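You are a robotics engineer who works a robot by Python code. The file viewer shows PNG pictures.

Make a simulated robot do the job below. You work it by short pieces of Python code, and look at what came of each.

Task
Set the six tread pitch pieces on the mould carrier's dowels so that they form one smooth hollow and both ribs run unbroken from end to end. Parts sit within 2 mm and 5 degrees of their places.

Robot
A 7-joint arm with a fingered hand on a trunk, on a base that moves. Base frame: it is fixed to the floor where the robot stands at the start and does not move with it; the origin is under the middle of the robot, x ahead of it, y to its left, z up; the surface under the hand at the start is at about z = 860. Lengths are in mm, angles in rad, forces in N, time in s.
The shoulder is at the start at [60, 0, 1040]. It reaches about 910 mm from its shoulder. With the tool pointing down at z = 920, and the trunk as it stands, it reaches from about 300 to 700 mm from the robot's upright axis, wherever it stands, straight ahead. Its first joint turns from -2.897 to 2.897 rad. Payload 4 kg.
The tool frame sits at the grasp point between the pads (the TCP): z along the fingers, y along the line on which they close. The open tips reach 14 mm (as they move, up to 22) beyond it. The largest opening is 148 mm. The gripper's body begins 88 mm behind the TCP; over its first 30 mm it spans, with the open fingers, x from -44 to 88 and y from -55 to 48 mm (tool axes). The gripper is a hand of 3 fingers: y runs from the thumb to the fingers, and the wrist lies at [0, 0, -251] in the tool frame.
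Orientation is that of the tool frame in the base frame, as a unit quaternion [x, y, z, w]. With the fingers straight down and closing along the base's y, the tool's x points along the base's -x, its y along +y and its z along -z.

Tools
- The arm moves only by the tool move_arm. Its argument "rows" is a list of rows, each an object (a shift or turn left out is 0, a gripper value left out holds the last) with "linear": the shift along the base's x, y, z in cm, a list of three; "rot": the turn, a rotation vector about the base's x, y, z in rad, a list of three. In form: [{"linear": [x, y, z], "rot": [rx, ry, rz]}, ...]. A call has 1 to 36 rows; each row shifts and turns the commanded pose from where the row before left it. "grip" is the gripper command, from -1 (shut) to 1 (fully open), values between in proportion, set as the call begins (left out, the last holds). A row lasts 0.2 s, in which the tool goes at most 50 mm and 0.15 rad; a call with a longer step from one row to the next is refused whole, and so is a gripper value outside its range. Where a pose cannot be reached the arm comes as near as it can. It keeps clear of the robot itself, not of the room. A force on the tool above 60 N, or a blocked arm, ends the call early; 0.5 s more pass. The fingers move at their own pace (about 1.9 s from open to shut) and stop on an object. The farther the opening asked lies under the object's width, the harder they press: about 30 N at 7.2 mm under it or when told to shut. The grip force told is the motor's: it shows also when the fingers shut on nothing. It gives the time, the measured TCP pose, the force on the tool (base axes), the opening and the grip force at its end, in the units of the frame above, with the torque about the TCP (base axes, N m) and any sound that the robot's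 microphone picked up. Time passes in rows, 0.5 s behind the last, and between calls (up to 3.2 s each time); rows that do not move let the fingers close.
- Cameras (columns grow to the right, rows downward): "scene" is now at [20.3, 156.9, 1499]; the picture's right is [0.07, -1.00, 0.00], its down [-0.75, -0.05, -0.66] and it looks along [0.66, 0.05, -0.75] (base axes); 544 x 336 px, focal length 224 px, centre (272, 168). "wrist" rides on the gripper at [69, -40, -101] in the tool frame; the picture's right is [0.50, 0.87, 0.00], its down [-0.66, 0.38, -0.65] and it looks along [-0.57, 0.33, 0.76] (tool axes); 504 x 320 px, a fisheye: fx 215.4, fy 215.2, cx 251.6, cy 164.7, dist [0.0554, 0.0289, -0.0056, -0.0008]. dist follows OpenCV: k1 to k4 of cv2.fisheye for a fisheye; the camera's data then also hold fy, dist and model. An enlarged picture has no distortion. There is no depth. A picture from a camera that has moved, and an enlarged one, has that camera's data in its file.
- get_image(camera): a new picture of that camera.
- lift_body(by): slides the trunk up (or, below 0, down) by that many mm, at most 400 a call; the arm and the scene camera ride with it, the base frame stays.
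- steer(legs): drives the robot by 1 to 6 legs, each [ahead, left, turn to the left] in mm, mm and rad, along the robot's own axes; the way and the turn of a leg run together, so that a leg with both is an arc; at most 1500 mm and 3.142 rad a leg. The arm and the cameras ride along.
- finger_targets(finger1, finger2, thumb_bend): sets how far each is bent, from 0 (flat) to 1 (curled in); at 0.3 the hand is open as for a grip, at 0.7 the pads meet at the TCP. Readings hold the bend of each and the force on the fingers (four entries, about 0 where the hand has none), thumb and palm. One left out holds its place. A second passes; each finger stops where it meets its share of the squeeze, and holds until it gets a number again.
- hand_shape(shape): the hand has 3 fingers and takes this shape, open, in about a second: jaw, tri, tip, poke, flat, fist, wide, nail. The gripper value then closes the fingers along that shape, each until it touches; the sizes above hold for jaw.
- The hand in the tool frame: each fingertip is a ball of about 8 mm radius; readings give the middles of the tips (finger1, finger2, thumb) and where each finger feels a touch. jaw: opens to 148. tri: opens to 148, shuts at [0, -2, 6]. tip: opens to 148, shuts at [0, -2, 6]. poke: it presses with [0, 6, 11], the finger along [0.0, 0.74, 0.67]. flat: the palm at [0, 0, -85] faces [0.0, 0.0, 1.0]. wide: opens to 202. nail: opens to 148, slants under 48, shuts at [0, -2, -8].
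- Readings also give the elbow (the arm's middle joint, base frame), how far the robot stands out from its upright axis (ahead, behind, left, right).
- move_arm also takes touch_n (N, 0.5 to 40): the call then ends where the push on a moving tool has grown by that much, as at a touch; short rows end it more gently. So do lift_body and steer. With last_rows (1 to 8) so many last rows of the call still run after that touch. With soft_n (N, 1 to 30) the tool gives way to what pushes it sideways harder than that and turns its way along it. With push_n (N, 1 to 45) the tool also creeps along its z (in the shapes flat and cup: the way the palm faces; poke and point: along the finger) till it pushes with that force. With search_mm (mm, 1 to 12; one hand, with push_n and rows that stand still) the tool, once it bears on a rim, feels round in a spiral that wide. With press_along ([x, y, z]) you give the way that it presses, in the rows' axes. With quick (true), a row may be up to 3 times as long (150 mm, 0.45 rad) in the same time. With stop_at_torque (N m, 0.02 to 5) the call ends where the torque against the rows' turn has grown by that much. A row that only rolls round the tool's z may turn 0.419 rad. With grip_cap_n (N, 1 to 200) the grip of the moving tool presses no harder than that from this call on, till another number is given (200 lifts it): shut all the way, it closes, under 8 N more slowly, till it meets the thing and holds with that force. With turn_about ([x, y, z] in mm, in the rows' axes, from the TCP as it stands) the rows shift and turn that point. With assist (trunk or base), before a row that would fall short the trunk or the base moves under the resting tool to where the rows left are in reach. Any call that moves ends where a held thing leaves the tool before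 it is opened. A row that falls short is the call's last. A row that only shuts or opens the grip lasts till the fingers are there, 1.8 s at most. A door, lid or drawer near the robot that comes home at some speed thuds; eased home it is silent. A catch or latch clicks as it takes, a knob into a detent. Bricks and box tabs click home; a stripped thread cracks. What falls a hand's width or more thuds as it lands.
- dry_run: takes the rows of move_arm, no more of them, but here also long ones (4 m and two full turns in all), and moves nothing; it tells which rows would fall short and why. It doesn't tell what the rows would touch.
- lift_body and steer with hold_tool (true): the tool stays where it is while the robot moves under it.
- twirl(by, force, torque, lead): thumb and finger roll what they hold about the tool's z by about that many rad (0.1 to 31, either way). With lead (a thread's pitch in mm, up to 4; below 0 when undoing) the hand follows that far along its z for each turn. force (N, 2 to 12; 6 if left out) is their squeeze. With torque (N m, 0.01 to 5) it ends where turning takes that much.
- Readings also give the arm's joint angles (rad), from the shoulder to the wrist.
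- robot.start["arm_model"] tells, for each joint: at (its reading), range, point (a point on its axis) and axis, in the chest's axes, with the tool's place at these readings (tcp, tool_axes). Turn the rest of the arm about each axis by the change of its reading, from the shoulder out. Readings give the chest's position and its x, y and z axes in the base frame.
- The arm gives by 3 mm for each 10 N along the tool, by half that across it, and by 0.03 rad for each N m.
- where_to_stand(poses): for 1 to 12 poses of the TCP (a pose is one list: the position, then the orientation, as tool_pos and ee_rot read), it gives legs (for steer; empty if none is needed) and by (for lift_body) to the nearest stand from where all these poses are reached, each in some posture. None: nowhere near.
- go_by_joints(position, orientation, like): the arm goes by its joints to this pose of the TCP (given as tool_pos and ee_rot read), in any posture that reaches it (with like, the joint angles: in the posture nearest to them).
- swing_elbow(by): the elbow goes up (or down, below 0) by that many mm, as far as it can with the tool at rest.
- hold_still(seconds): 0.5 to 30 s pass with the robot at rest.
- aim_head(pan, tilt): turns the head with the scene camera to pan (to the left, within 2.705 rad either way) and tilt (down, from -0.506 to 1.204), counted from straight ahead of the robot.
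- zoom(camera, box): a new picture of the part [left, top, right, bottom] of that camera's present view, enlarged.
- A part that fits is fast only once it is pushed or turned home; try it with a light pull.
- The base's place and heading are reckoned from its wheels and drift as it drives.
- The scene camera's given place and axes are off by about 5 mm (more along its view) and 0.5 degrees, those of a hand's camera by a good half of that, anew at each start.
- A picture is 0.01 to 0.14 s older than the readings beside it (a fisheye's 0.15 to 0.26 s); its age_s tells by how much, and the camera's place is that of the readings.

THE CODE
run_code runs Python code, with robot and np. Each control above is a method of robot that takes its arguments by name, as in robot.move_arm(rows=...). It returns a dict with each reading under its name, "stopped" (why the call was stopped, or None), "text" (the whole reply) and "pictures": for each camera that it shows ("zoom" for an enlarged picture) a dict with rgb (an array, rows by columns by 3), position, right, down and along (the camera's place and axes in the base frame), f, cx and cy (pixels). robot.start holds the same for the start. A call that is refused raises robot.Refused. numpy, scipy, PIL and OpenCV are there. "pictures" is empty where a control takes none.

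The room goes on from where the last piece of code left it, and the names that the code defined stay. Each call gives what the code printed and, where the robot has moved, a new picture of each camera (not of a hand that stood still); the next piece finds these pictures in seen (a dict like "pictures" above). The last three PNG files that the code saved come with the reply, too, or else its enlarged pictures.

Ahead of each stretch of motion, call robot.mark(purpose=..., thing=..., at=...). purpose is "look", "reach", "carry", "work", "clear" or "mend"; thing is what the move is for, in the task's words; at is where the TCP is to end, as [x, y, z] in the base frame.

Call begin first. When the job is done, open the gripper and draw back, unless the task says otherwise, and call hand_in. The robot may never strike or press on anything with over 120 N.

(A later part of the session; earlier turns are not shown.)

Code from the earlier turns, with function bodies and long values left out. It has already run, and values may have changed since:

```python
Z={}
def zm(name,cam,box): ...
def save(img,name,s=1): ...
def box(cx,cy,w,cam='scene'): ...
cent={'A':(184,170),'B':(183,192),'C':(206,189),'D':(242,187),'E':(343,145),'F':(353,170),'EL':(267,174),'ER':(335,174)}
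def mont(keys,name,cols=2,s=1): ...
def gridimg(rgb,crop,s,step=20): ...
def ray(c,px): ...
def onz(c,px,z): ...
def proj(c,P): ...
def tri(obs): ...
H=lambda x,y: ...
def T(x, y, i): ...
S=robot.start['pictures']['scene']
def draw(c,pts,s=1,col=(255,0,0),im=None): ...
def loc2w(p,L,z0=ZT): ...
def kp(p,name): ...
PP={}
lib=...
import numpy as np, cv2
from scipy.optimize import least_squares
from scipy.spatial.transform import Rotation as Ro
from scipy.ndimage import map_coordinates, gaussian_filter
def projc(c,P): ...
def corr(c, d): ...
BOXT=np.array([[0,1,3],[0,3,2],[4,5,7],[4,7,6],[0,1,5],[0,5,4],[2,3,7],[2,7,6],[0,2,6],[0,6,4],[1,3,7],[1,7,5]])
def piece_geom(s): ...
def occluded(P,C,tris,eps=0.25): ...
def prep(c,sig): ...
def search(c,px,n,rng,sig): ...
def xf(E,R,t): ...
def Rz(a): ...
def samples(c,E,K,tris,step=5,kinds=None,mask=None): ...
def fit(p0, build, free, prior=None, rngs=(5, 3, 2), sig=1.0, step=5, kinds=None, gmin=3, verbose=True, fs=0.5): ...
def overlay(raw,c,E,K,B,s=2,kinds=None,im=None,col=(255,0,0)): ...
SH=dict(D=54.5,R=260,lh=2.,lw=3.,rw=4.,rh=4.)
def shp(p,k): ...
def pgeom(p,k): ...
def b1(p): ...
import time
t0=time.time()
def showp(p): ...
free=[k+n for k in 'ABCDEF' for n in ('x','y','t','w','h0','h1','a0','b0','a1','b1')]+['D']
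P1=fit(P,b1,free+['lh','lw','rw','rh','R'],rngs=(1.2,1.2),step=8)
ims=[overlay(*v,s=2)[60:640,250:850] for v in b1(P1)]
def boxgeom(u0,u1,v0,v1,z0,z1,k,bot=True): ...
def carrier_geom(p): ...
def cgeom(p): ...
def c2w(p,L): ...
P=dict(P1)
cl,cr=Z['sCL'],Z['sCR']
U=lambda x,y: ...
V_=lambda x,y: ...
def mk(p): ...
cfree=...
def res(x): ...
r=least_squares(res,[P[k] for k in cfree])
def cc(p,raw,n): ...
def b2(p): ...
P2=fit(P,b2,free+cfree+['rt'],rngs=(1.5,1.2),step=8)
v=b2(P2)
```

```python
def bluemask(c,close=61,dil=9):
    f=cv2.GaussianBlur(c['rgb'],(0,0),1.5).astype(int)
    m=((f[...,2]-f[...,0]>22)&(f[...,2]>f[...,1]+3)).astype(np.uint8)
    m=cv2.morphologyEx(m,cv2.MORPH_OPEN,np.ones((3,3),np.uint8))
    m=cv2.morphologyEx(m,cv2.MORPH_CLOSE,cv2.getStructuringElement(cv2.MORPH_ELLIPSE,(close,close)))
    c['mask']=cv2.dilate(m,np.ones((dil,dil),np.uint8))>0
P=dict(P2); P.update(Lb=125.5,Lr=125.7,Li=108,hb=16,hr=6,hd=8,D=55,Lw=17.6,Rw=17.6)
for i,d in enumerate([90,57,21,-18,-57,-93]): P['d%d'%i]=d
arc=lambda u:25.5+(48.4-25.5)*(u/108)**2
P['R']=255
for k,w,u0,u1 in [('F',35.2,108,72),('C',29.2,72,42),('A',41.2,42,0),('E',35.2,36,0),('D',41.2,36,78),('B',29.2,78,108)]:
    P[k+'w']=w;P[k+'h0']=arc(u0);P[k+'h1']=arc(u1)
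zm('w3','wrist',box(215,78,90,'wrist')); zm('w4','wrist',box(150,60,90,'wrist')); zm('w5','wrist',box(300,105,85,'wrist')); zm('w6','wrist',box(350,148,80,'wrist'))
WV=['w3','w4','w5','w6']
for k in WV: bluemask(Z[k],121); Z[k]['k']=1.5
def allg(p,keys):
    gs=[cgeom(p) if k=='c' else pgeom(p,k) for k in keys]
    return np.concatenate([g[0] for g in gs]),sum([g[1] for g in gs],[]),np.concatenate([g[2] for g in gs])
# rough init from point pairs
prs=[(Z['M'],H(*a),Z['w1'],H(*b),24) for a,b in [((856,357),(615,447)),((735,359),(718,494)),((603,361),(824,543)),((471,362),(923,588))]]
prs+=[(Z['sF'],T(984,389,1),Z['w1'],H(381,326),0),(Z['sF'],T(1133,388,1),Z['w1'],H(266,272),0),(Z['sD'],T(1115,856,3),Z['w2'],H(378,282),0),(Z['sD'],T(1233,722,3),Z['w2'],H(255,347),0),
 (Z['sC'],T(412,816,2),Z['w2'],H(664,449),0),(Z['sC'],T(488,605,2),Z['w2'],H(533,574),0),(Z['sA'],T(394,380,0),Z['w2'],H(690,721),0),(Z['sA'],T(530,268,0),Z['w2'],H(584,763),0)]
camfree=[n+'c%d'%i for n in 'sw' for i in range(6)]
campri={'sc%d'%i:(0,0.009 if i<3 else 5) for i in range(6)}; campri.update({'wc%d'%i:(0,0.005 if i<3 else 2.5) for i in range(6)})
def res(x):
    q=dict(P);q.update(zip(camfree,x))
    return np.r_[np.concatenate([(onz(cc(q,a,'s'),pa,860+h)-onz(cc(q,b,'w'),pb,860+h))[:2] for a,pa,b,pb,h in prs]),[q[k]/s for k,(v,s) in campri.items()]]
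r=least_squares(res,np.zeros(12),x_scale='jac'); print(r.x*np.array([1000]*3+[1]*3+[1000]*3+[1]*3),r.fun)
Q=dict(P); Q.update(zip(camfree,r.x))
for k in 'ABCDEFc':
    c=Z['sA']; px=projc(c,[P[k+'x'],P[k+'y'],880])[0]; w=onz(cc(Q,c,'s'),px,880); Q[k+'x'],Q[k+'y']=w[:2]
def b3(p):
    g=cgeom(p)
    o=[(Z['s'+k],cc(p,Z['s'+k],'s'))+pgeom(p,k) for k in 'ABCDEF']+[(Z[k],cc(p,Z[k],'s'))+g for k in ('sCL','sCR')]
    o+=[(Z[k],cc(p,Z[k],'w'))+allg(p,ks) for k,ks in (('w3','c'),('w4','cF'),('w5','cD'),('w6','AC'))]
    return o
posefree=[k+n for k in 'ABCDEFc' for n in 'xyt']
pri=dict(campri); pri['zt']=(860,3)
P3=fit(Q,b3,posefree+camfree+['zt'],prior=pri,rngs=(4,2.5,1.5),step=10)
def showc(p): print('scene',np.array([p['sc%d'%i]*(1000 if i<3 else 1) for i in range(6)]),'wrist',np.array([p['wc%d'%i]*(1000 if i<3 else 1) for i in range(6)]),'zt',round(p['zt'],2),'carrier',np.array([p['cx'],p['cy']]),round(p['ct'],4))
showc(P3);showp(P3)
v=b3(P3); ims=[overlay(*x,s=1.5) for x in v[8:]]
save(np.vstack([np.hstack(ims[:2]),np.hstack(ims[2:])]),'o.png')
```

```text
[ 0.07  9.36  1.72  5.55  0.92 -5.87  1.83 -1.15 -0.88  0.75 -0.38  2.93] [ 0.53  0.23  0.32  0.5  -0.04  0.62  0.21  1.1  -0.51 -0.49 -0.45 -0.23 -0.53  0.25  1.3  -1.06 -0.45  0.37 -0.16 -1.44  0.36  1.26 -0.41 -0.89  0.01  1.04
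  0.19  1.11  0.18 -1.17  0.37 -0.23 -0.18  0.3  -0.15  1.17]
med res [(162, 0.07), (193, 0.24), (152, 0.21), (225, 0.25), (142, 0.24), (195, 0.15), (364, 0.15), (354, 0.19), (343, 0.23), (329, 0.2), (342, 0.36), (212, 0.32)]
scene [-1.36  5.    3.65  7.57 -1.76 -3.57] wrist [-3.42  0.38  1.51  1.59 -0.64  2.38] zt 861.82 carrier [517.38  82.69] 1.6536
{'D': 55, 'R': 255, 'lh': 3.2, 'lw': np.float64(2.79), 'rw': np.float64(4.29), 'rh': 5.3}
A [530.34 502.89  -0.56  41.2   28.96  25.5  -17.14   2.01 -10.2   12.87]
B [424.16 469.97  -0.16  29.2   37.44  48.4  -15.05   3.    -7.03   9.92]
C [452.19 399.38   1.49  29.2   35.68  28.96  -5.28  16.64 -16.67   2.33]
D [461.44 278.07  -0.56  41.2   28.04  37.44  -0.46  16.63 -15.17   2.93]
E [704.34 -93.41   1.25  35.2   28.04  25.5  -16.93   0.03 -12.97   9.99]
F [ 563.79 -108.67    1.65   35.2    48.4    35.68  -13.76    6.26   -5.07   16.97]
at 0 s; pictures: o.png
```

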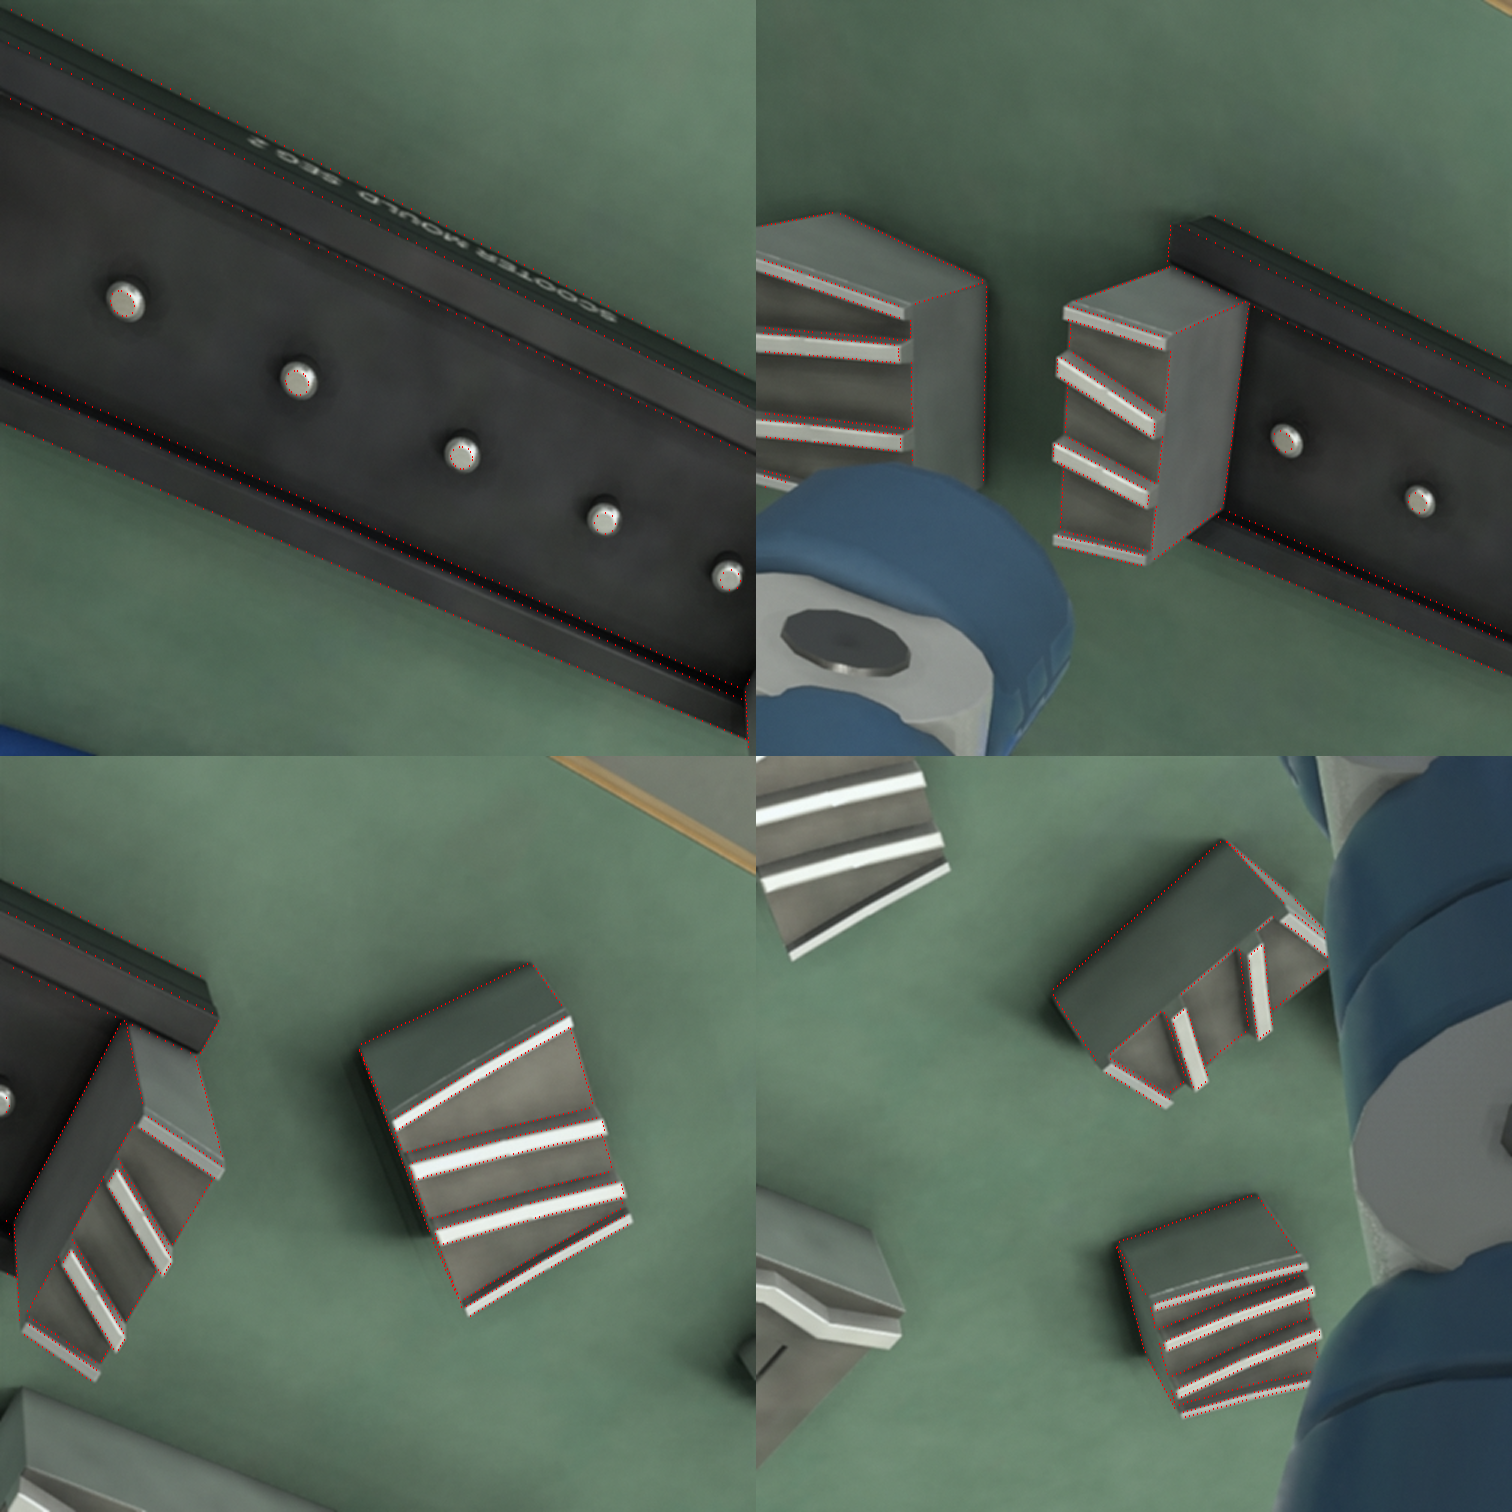

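```python
Sc=cc(P3,S,'s')
for n,px,z in [('table front R',(1163,622),860),('table front L',(146,636),860),('table back R',(1078,400),860),('leg R foot',(985,805),0),('leg L foot',(490,825),0),('base top front',(930,803),300),('base top front',(930,803),450)]:
    print(n,onz(Sc,(px[0]/3,px[1]/3),z))
RD=np.diag([-1.,1,-1])
def Rt(psi): return Rz(psi)@RD
def pose(pos,psi): return list(map(float,pos))+list(map(float,Ro.from_matrix(Rt(psi)).as_quat()))
PSI={'F':1.65-np.pi,'C':1.49,'A':-0.56,'E':1.25-np.pi,'D':-0.56,'B':-0.16}
SLOT={'F':0,'C':1,'A':2,'E':3,'D':4,'B':5}
poses=[]
for k in 'FCAEDB':
    ps=PSI[k]; d=Rt(ps)[:,1]
    poses.append(pose(np.array([P3[k+'x'],P3[k+'y'],895])+30*d,ps))
    pl=1.654 if k=='F' else 1.654-np.pi
    poses.append(pose(c2w(P3,[P3['d%d'%SLOT[k]],0,50])+30*Rt(pl)[:,1],pl))
print(np.array(poses))
r=robot.where_to_stand(poses=poses); print(r['text'])
```

```text
table front R [ 433.28 -207.62  860.  ]
table front L [341.58 896.59 860.  ]
table back R [ 808.25 -185.39  860.  ]
leg R foot [ 501.85 -182.65    0.  ]
leg L foot [392.44 856.03   0.  ]
base top front [402.65 -22.72 300.  ]
base top front [354.91  -1.27 450.  ]
[[ 593.7  -106.3   895.      0.68    0.73    0.      0.  ]
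 [ 480.04  169.89  911.82    0.74   -0.68    0.      0.  ]
 [ 422.29  401.8   895.     -0.68    0.74    0.      0.  ]
 [ 542.56  141.99  911.82    0.68    0.74    0.      0.  ]
 [ 546.27  528.31  895.      0.28    0.96    0.      0.  ]
 [ 545.54  106.11  911.82    0.68    0.74    0.      0.  ]
 [ 732.81 -102.87  895.      0.81    0.59    0.      0.  ]
 [ 548.77   67.25  911.82    0.68    0.74    0.      0.  ]
 [ 477.38  303.49  895.      0.28    0.96    0.      0.  ]
 [ 552.     28.38  911.82    0.68    0.74    0.      0.  ]
 [ 428.94  499.59  895.      0.08    1.      0.      0.  ]
 [ 554.97   -7.49  911.82    0.68    0.74    0.      0.  ]]
legs: [[150.0, 75.0, 0.0]]
by: 100.0
at 0 s; pictures: scene, wrist
```

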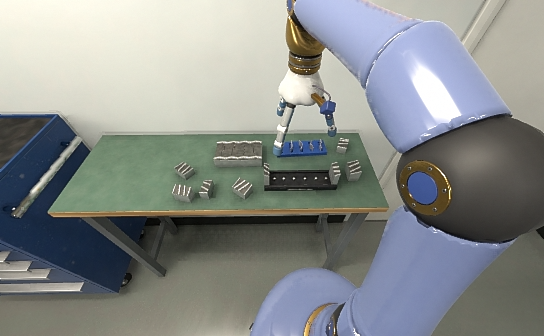

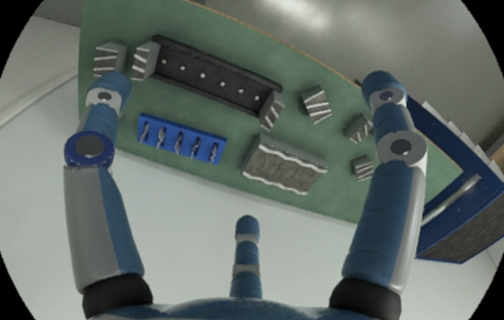

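```python
def route(dx,dy,dz=0):
    W=[]
    for k in 'FCAEDB':
        ps=PSI[k]; d=Rt(ps)[:,1]
        g=np.array([P3[k+'x'],P3[k+'y'],880])+30*d
        pl=1.654 if k=='F' else 1.654-np.pi
        q=c2w(P3,[P3['d%d'%SLOT[k]],0,34])+30*Rt(pl)[:,1]
        up=np.array([0,0,100])
        W.append([(g+up,ps),(g,ps),(g+up,ps),((g+q)/2+up,(ps+pl)/2),(q+up,pl),(q,pl),(q+up,pl)])
    return [[(p-np.array([dx,dy,dz]),a) for p,a in w] for w in W]
def dr(Wp,p0,a0):
    rows=[]
    for p,a in Wp:
        rows.append({'linear':list(map(float,(p-p0)/10)),'rot':[0,0,float(a-a0)]}); p0,a0=p,a
    return robot.dry_run(rows=rows)
for st in [(110,70,0),(150,75,0)]:
    W=route(*st)
    for seq in ([0,1],[2,3],[4,5]):
        r=dr(sum([W[i] for i in seq],[]),np.array(robot.start['tool_pos']),0); print(st,seq,r['text'])
print(r.keys())
```

```text
(110, 70, 0) [0, 1] every row is in reach
fingertips at the last pose, as now bent (base frame): [[467.0, 147.0, 989.0], [479.0, 5.0, 990.0], [350.0, 66.0, 989.0]]
(110, 70, 0) [2, 3] every row is in reach
fingertips at the last pose, as now bent (base frame): [[473.0, 72.0, 989.0], [485.0, -69.0, 990.0], [356.0, -9.0, 989.0]]
(110, 70, 0) [4, 5] every row is in reach
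fingertips at the last pose, as now bent (base frame): [[479.0, -2.0, 989.0], [491.0, -144.0, 990.0], [363.0, -83.0, 989.0]]
(150, 75, 0) [0, 1] every row is in reach
fingertips at the last pose, as now bent (base frame): [[427.0, 142.0, 989.0], [439.0, 0.0, 990.0], [310.0, 61.0, 989.0]]
(150, 75, 0) [2, 3] every row is in reach
fingertips at the last pose, as now bent (base frame): [[433.0, 67.0, 989.0], [445.0, -74.0, 990.0], [316.0, -14.0, 989.0]]
(150, 75, 0) [4, 5] every row is in reach
fingertips at the last pose, as now bent (base frame): [[439.0, -7.0, 989.0], [451.0, -149.0, 990.0], [323.0, -88.0, 989.0]]
dict_keys(['stopped', 'text', 'every row is in reach', 'fingertips at the last pose, as now bent (base frame)', 'pictures'])
at 0 s; pictures: scene, wrist
```

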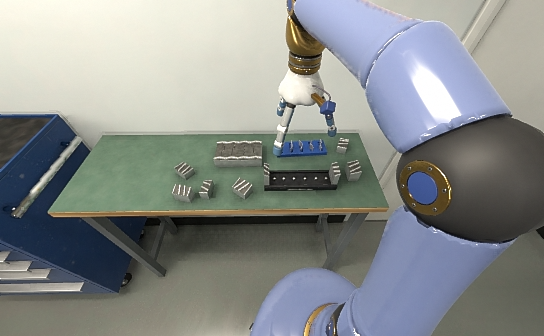

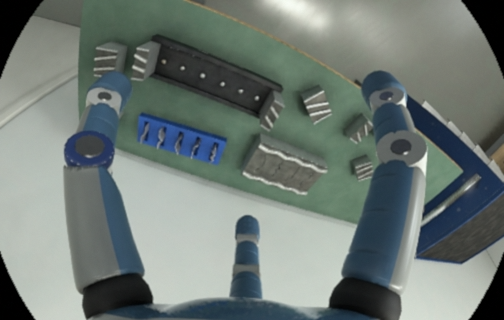

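```python
LOG=[]
def rep(r,keys=('stopped','clock','tool_pos','ee_rot','force','moment','width','grasp_force','bend','finger forces','fingertips','joint angles')):
    global last
    last=r; LOG.append({k:v for k,v in r.items() if k!='pictures'})
    print(' | '.join('%s: %s'%(k,r.get(k)) for k in keys))
    extra=[k for k in r if k not in robot.start and k not in keys]
    for k in extra: print('  ',k,':',r[k])
robot.mark(purpose='reach',thing='first tread pitch piece (tall, right of the carrier)',at=[594,-106,890])
r=robot.steer(legs=[[110,70,0]]); rep(r); print(r['text'])
```

```text
stopped: None | clock: 1.7 | tool_pos: [549.5, 188.9, 1160.3] | ee_rot: [0.001, 1.0, 0.0, -0.001] | force: [0.2, 0.1, 0.6] | moment: [0.01, -0.01, -0.01] | width: 148.0 | grasp_force: 0.1 | bend: [0.3, 0.3, 0.3] | finger forces: [0.0, 0.1, 0.0, 0.1, 0.0, 0.0] | fingertips: [[71.0, 41.3, 5.3], [-70.1, 40.1, 6.2], [-0.2, -82.1, 5.4]] | joint angles: [0.166, 0.141, 0.538, 1.429, -0.072, 1.59, -1.204]
clock: 1.7
tool_pos: [549.5, 188.9, 1160.3]
ee_rot: [0.001, 1.0, 0.0, -0.001]
force: [0.2, 0.1, 0.6]
moment: [0.01, -0.01, -0.01]
width: 148.0
grasp_force: 0.1
shape: jaw
bend: [0.3, 0.3, 0.3]
finger forces: [0.0, 0.1, 0.0, 0.1, 0.0, 0.0]
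fingertips: [[71.0, 41.3, 5.3], [-70.1, 40.1, 6.2], [-0.2, -82.1, 5.4]]
joint angles: [0.166, 0.141, 0.538, 1.429, -0.072, 1.59, -1.204]
elbow: [246.4, 74.3, 1363.5]
trunk travel left (down, up): [-475.0, 115.0]
robot x, y, heading: [107.2, 71.4, -0.001]
stands out: [526.0, 343.0, 334.0, 322.0]
chest position: [107.3, 70.2, 1040.3]
chest axes: [[1.0, -0.0013, -0.0003], [0.0013, 1.0, -0.0003], [0.0003, 0.0003, 1.0]]
head pan, tilt: [0.072, 0.852]
at 2 s; pictures: scene, wrist
```

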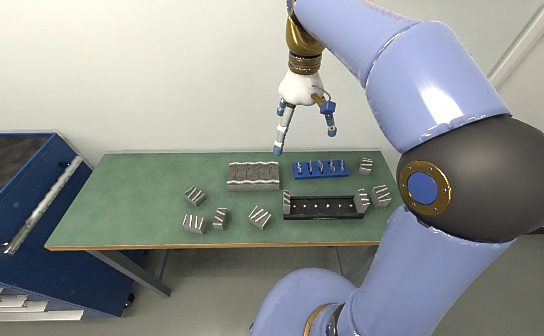

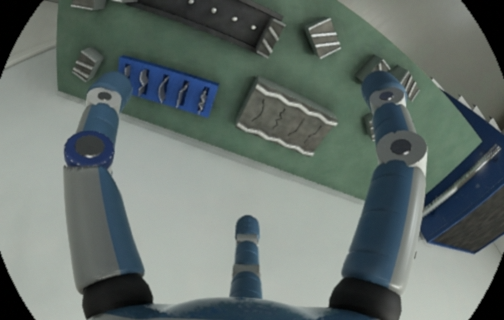

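```python
G=dict(P3)   # current world model
VIEWS=[]     # dict(raw,cam,st,keys)
STN={}
def newst(name,cam):
    for i in range(6): G.setdefault('%s_%d'%(name,i),0.)
    STN[name]=cam
def vcam(p,v):
    c=corr(v['raw'],[p[v['cam']+'c%d'%i]+p['%s_%d'%(v['st'],i)] for i in range(6)])
    if v.get('old'):
        R=Rz(p['ot']); c['position']=R@c['position']+np.array([p['ox'],p['oy'],0])
        for n in ('right','down','along'): c[n]=R@c[n]
    return c
G.update(ox=0.,oy=0.,ot=0.)
newst('s0','s');newst('w0','w')
for k in 'ABCDEF': VIEWS.append(dict(raw=Z['s'+k],cam='s',st='s0',keys=k,old=True))
for k in ('sCL','sCR'): VIEWS.append(dict(raw=Z[k],cam='s',st='s0',keys='c',old=True))
for k,ks in (('w3','c'),('w4','cF'),('w5','cD'),('w6','AC')): VIEWS.append(dict(raw=Z[k],cam='w',st='w0',keys=ks,old=True))
def look(cam,pt,width,st,keys,add=True,mask=121):
    full=last_pics[cam]; n=cam[0]
    px=projc(cc(G,full,n),pt)[0]
    Wd,Hd=(544,336) if n=='s' else (504,320)
    h=width*Hd/Wd if n=='s' else width
    x=np.clip(px[0],width/2,Wd-width/2); y=np.clip(px[1],h/2,Hd-h/2)
    raw=robot.zoom(camera=cam,box=[float(x-width/2),float(y-h/2),float(x+width/2),float(y+h/2)])['pictures']['zoom']
    raw['k']=max(1.0,raw['f']/full['f']/6)*(1.0 if n=='s' else 1.4)
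    if mask: bluemask(raw,mask)
    if st not in STN: newst(st,n)
    v=dict(raw=raw,cam=n,st=st,keys=keys)
    if add: VIEWS.append(v)
    return v
last_pics=dict(r['pictures'])
def ctr(k): return [G[k+'x'],G[k+'y'],G['zt']+20]
new=[]
for k in 'ABCDEF': new.append(look('scene',ctr(k),55,'s1',k,mask=0))
new.append(look('scene',c2w(G,[65,0,35]),65,'s1','c',mask=0)); new.append(look('scene',c2w(G,[-65,0,35]),65,'s1','c',mask=0))
new.append(look('wrist',ctr('E'),70,'w1','E')); new.append(look('wrist',ctr('D'),70,'w1','D')); new.append(look('wrist',c2w(G,[60,0,30]),85,'w1','c'))
def builder(views): return lambda p:[(v['raw'],vcam(p,v))+allg(p,v['keys']) for v in views]
def stpri(views,sd=(0.001,0.6)):
    return {'%s_%d'%(s,i):(0,sd[0] if i<3 else sd[1]) for s in set(v['st'] for v in views) for i in range(6)}
def sheet(p,views,name,cols=3,s=1.0):
    ims=[overlay(*x,s=s) for x in builder(views)(p)]
    h=max(i.shape[0] for i in ims);w=max(i.shape[1] for i in ims)
    ims=[np.pad(i,((0,h-i.shape[0]),(0,w-i.shape[1]),(0,0))) for i in ims]
    while len(ims)%cols: ims.append(ims[0]*0)
    save(np.vstack([np.hstack(ims[i:i+cols]) for i in range(0,len(ims),cols)]),name)
sheet(G,new,'o.png')
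print([ (v['raw']['position'],v['raw']['f']) for v in new])
```

```text
Traceback (most recent call last):
  File "code16", line 35, in <module>
    for k in 'ABCDEF': new.append(look('scene',ctr(k),55,'s1',k,mask=0))
                                  ~~~~^^^^^^^^^^^^^^^^^^^^^^^^^^^^^^^^^
  File "code16", line 20, in look
    full=last_pics[cam]; n=cam[0]
         ~~~~~~~~~^^^^^
KeyError: 'scene'
at 2 s; pictures: none, as the robot has not moved
```

```python
last_pics=dict(seen)
new=[]
for k in 'ABCDEF': new.append(look('scene',ctr(k),55,'s1',k,mask=0))
new.append(look('scene',c2w(G,[65,0,35]),65,'s1','c',mask=0)); new.append(look('scene',c2w(G,[-65,0,35]),65,'s1','c',mask=0))
new.append(look('wrist',ctr('E'),70,'w1','E')); new.append(look('wrist',ctr('D'),70,'w1','D')); new.append(look('wrist',c2w(G,[60,0,30]),85,'w1','c'))
def builder(views): return lambda p:[(v['raw'],vcam(p,v))+allg(p,v['keys']) for v in views]
def stpri(views,sd=(0.001,0.6)):
    return {'%s_%d'%(s,i):(0,sd[0] if i<3 else sd[1]) for s in set(v['st'] for v in views) for i in range(6)}
def sheet(p,views,name,cols=3,s=1.0):
    ims=[overlay(*x,s=s) for x in builder(views)(p)]
    h=max(i.shape[0] for i in ims);w=max(i.shape[1] for i in ims)
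    ims=[np.pad(i,((0,h-i.shape[0]),(0,w-i.shape[1]),(0,0))) for i in ims]
    while len(ims)%cols: ims.append(ims[0]*0)
    save(np.vstack([np.hstack(ims[i:i+cols]) for i in range(0,len(ims),cols)]),name)
sheet(G,new,'o.png')
print([ (v['raw']['position'],v['raw']['f']) for v in new])
```

```text
[(array([ 127.6,  227.5, 1498.9]), 2212.7), (array([ 127.6,  227.5, 1498.9]), 2212.7), (array([ 127.6,  227.5, 1498.9]), 2212.7), (array([ 127.6,  227.5, 1498.9]), 2214.6), (array([ 127.6,  227.5, 1498.9]), 2214.6), (array([ 127.6,  227.5, 1498.9]), 2212.7), (array([ 127.6,  227.5, 1498.9]), 1873.9), (array([ 127.6,  227.5, 1498.9]), 1871.4), (array([ 481.3,  148.4, 1261. ]), 721.4), (array([ 481.3,  148.4, 1261. ]), 990.1), (array([ 481.3,  148.4, 1261. ]), 927.7)]
at 2 s; pictures: none, as the robot has not moved
```

View /workdir/runs/start0/o.png

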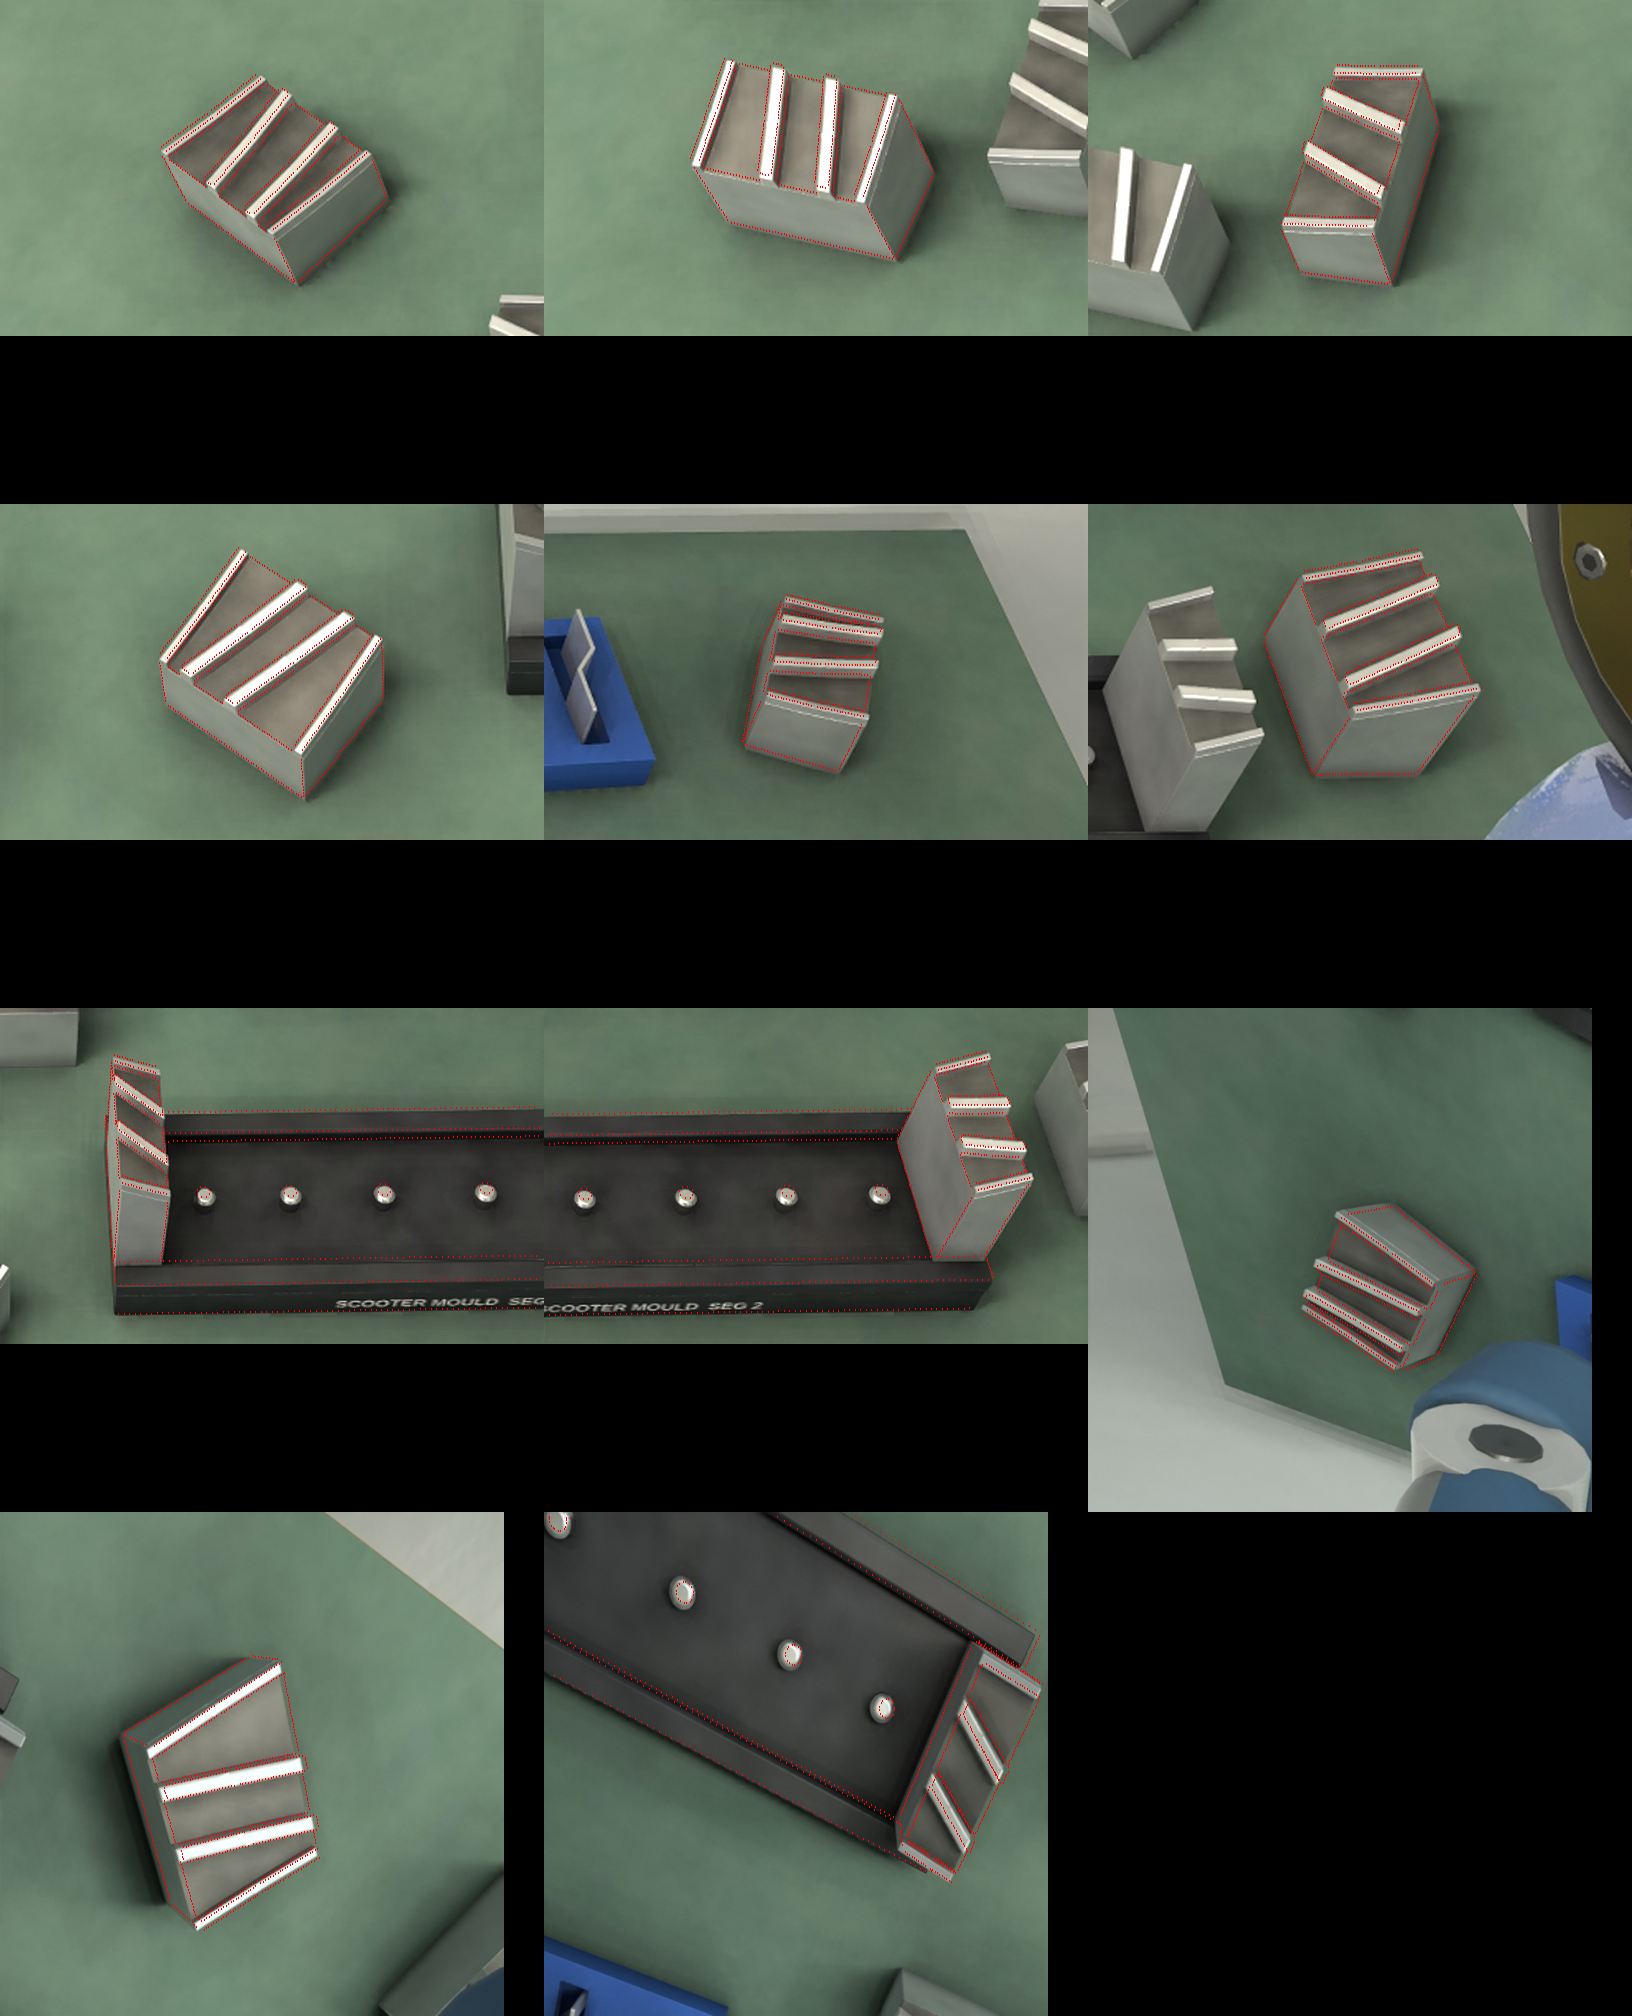

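```python
_pg=piece_geom; _cache={}
def piece_geom(s):
    key=tuple(s.values())
    if key not in _cache:
        if len(_cache)>3000: _cache.clear()
        _cache[key]=_pg(s)
    return _cache[key]
_cg=carrier_geom
CK=['hb','hr','hd','vi','vo','Lr','Lb','Li','rt']+['d%d'%i for i in range(6)]+[k+n for k in 'LR' for n in ('w','h0','h1','a0','b0','a1','b1')]+list(SH)
def carrier_geom(p):
    key=tuple(p[k] for k in CK)
    if key not in _cache: _cache[key]=_cg(p)
    return _cache[key]
def bundle(views,extra=[],rngs=(3,1.5),step=10,keys='ABCDEFc'):
    pri=dict(campri); pri['zt']=(860,3); sp=stpri(views); pri.update(sp); pri.update(ox=(0,2),oy=(0,2),ot=(0,0.004))
    return fit(G,builder(views),[k+n for k in keys for n in 'xyt']+camfree+['zt','ox','oy','ot']+list(sp)+extra,prior=pri,rngs=rngs,step=step)
t0=time.time(); G=bundle(VIEWS); print(time.time()-t0); showc(G); showp(G); print(G['ox'],G['oy'],G['ot'])

CMD={'p':np.array([549.9,188.6,1160.7]),'psi':-0.001}
def path(wps,vmax=42,wmax=0.135,blend=True,ease=True):
    # wps: list of (pos,psi); smooth corners, eased timing -> rows
    pts=np.array([np.r_[CMD['p'],CMD['psi']]]+[np.r_[p,a] for p,a in wps],float)
    for _ in range(3 if (blend and len(pts)>2) else 0):
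        q=[pts[0]]
        for i in range(len(pts)-1):
            a,b=pts[i],pts[i+1]; L=np.linalg.norm((b-a)[:3]); f=min(0.25,18/max(L,1e-6))
            if i>0: q.append(a+(b-a)*f)
            if i<len(pts)-2: q.append(b-(b-a)*f)
        q.append(pts[-1]); pts=np.array(q)
    d=np.diff(pts,axis=0); c=np.r_[0,np.cumsum(np.maximum(np.linalg.norm(d[:,:3],axis=1)/vmax,np.abs(d[:,3])/wmax)+1e-9)]
    tot=c[-1]
    if ease and tot>2.5:
        n=int(np.ceil(tot+1.2-1e-6)); w=np.ones(n); w[0]=0.5; w[-1]=0.3
        if w.sum()<tot: w=np.r_[w[:1],1,w[1:]]
    else: w=np.ones(max(1,int(np.ceil(tot-1e-6))))
    s=np.r_[0,np.cumsum(w)]/w.sum()*tot
    Q=np.stack([np.interp(s,c,pts[:,j]) for j in range(4)],1); D=np.diff(Q,axis=0)
    return [{'linear':[float(x/10) for x in r[:3]],'rot':[0.,0.,float(r[3])]} for r in D],pts[-1]
def go(wps,vmax=42,wmax=0.135,ease=True,blend=True,tail=0,**kw):
    rows,end=path(wps,vmax,wmax,blend,ease)
    rows=rows+[{'linear':[0,0,0]}]*tail
    assert len(rows)<=36,len(rows)
    r=robot.move_arm(rows=rows,**kw); rep(r)
    if r['stopped'] is None: CMD['p']=end[:3].copy(); CMD['psi']=end[3]
    else: print('STOPPED',r['text'])
    print('cmd',CMD,'meas-cmd',np.array(r['tool_pos'])-CMD['p'],(Ro.from_quat(r['ee_rot'])*Ro.from_matrix(Rt(CMD['psi'])).inv()).as_rotvec()*1000)
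    if r['pictures']: last_pics.update(r['pictures'])
    return r
r=robot.finger_targets(finger1=0.675,finger2=0.675,thumb_bend=0.3); rep(r); print(r['text'])
```

```text
med res [(162, 0.1), (192, 0.27), (152, 0.23), (227, 0.32), (142, 0.3), (195, 0.14), (340, 0.2), (354, 0.22), (345, 0.23), (329, 0.16), (344, 0.37), (214, 0.33), (161, 0.1), (181, 0.23), (143, 0.19), (210, 0.33), (152, 0.23), (181, 0.12), (349, 0.18), (350, 0.2), (148, 0.23), (210, 0.59), (319, 0.23)]
11.747816562652588
scene [-2.45  5.83  4.33  7.82 -3.11 -3.15] wrist [-3.89 -1.07  0.04  1.78 -0.72  2.09] zt 861.39 carrier [518.1   81.01] 1.6512
{'D': 55, 'R': 255, 'lh': 3.2, 'lw': np.float64(2.79), 'rw': np.float64(4.29), 'rh': 5.3}
A [531.9  501.04  -0.56  41.2   28.96  25.5  -17.14   2.01 -10.2   12.87]
B [425.63 468.52  -0.16  29.2   37.44  48.4  -15.05   3.    -7.03   9.92]
C [453.59 397.84   1.49  29.2   35.68  28.96  -5.28  16.64 -16.67   2.33]
D [462.49 276.56  -0.56  41.2   28.04  37.44  -0.46  16.63 -15.17   2.93]
E [704.25 -95.66   1.25  35.2   28.04  25.5  -16.93   0.03 -12.97   9.99]
F [ 564.05 -110.64    1.64   35.2    48.4    35.68  -13.76    6.26   -5.07   16.97]
0.2653179336909916 -0.09633241265478146 -0.00213754033326513
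stopped: None | clock: 2.9 | tool_pos: [549.1, 188.4, 1161.3] | ee_rot: [0.001, 1.0, 0.0, -0.001] | force: [1.0, 0.5, 0.1] | moment: [-0.02, -0.01, -0.04] | width: 78.7 | grasp_force: 0.0 | bend: [0.63, 0.63, 0.32] | finger forces: [0.1, 0.0, 0.0, 0.0, 0.0, 0.0] | fingertips: [[17.0, 9.8, 8.0], [-16.6, 10.5, 7.6], [-0.2, -82.1, 5.4]] | joint angles: [0.166, 0.141, 0.538, 1.429, -0.072, 1.59, -1.204]
   mean force : [-0.06, -0.09, -0.16]
clock: 2.9
tool_pos: [549.1, 188.4, 1161.3]
ee_rot: [0.001, 1.0, 0.0, -0.001]
force: [1.0, 0.5, 0.1]
mean force: [-0.06, -0.09, -0.16]
moment: [-0.02, -0.01, -0.04]
width: 78.7
grasp_force: 0.0
shape: fingers
bend: [0.63, 0.63, 0.32]
finger forces: [0.1, 0.0, 0.0, 0.0, 0.0, 0.0]
fingertips: [[17.0, 9.8, 8.0], [-16.6, 10.5, 7.6], [-0.2, -82.1, 5.4]]
joint angles: [0.166, 0.141, 0.538, 1.429, -0.072, 1.59, -1.204]
elbow: [251.2, 75.2, 1369.4]
trunk travel left (down, up): [-475.0, 115.0]
robot x, y, heading: [106.8, 71.2, -0.001]
stands out: [499.0, 343.0, 334.0, 322.0]
chest position: [107.2, 70.2, 1038.2]
chest axes: [[1.0, -0.0013, 0.0], [0.0013, 1.0, -0.0001], [0.0, 0.0001, 1.0]]
head pan, tilt: [0.072, 0.852]
at 3 s; pictures: scene, wrist
```

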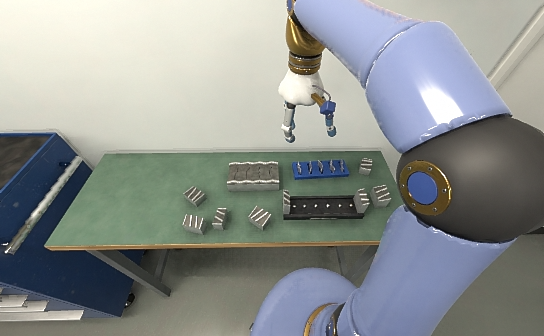

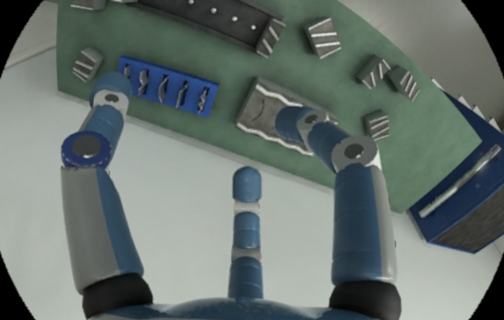

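```python
ps=G['Ft']-np.pi; d=Rt(ps)[:,1]
g=np.array([G['Fx'],G['Fy'],0])+d*(27.5+8-6.5+2.5)
robot.mark(purpose='reach',thing='first tread pitch piece (tall, right of the carrier)',at=[float(g[0]),float(g[1]),900.])
r=go([(g+[0,0,985],ps),(g+[0,0,950],ps)])
```

```text
stopped: None | clock: 6.1 | tool_pos: [594.4, -108.6, 952.0] | ee_rot: [0.683, 0.731, 0.003, 0.0] | force: [0.8, 0.5, -0.1] | moment: [-0.01, 0.0, 0.03] | width: 77.3 | grasp_force: 0.0 | bend: [0.67, 0.67, 0.32] | finger forces: [0.0, 0.0, 0.0, 0.0, 0.0, 0.0] | fingertips: [[12.0, 6.1, 5.4], [-11.5, 6.5, 5.9], [-0.5, -84.8, 5.4]] | joint angles: [0.469, 0.407, 0.096, 1.696, -0.04, 1.038, -0.431]
   joints allow a turn about the tool's z of : [4.363, -3.316]
cmd {'p': array([ 595.46, -108.33,  950.  ]), 'psi': np.float64(-1.497336207848921)} meas-cmd [-1.06 -0.27  2.  ] [ 4.39 -4.08 -5.59]
at 6 s; pictures: scene, wrist
```

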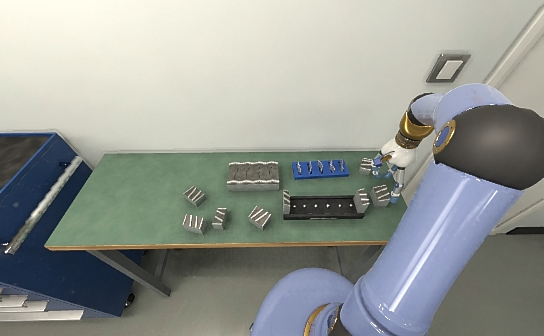

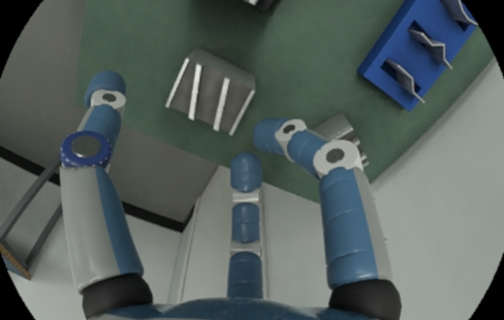

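```python
last_pics=dict(seen)
r=robot.get_image(camera='wrist'); last_pics.update(r['pictures']); print(r['text'])
n1=look('wrist',ctr('F'),130,'w2','F',mask=61)
n2=look('wrist',c2w(G,[-115,0,40]),90,'w2','c',mask=61)
n3=look('scene',[580,-108,930],90,'s2','Fc',add=False,mask=0)
n4=look('wrist',np.array(last['tool_pos'])+[5,0,0],130,'w2','F',add=False,mask=0)
sheet(G,[n1,n2,n3,n4],'o.png',cols=2,s=1.5)
print(n1['raw']['position'])
```

```text
taken
[ 549.9  -42.3 1052.3]
at 6 s; pictures: o.png
```

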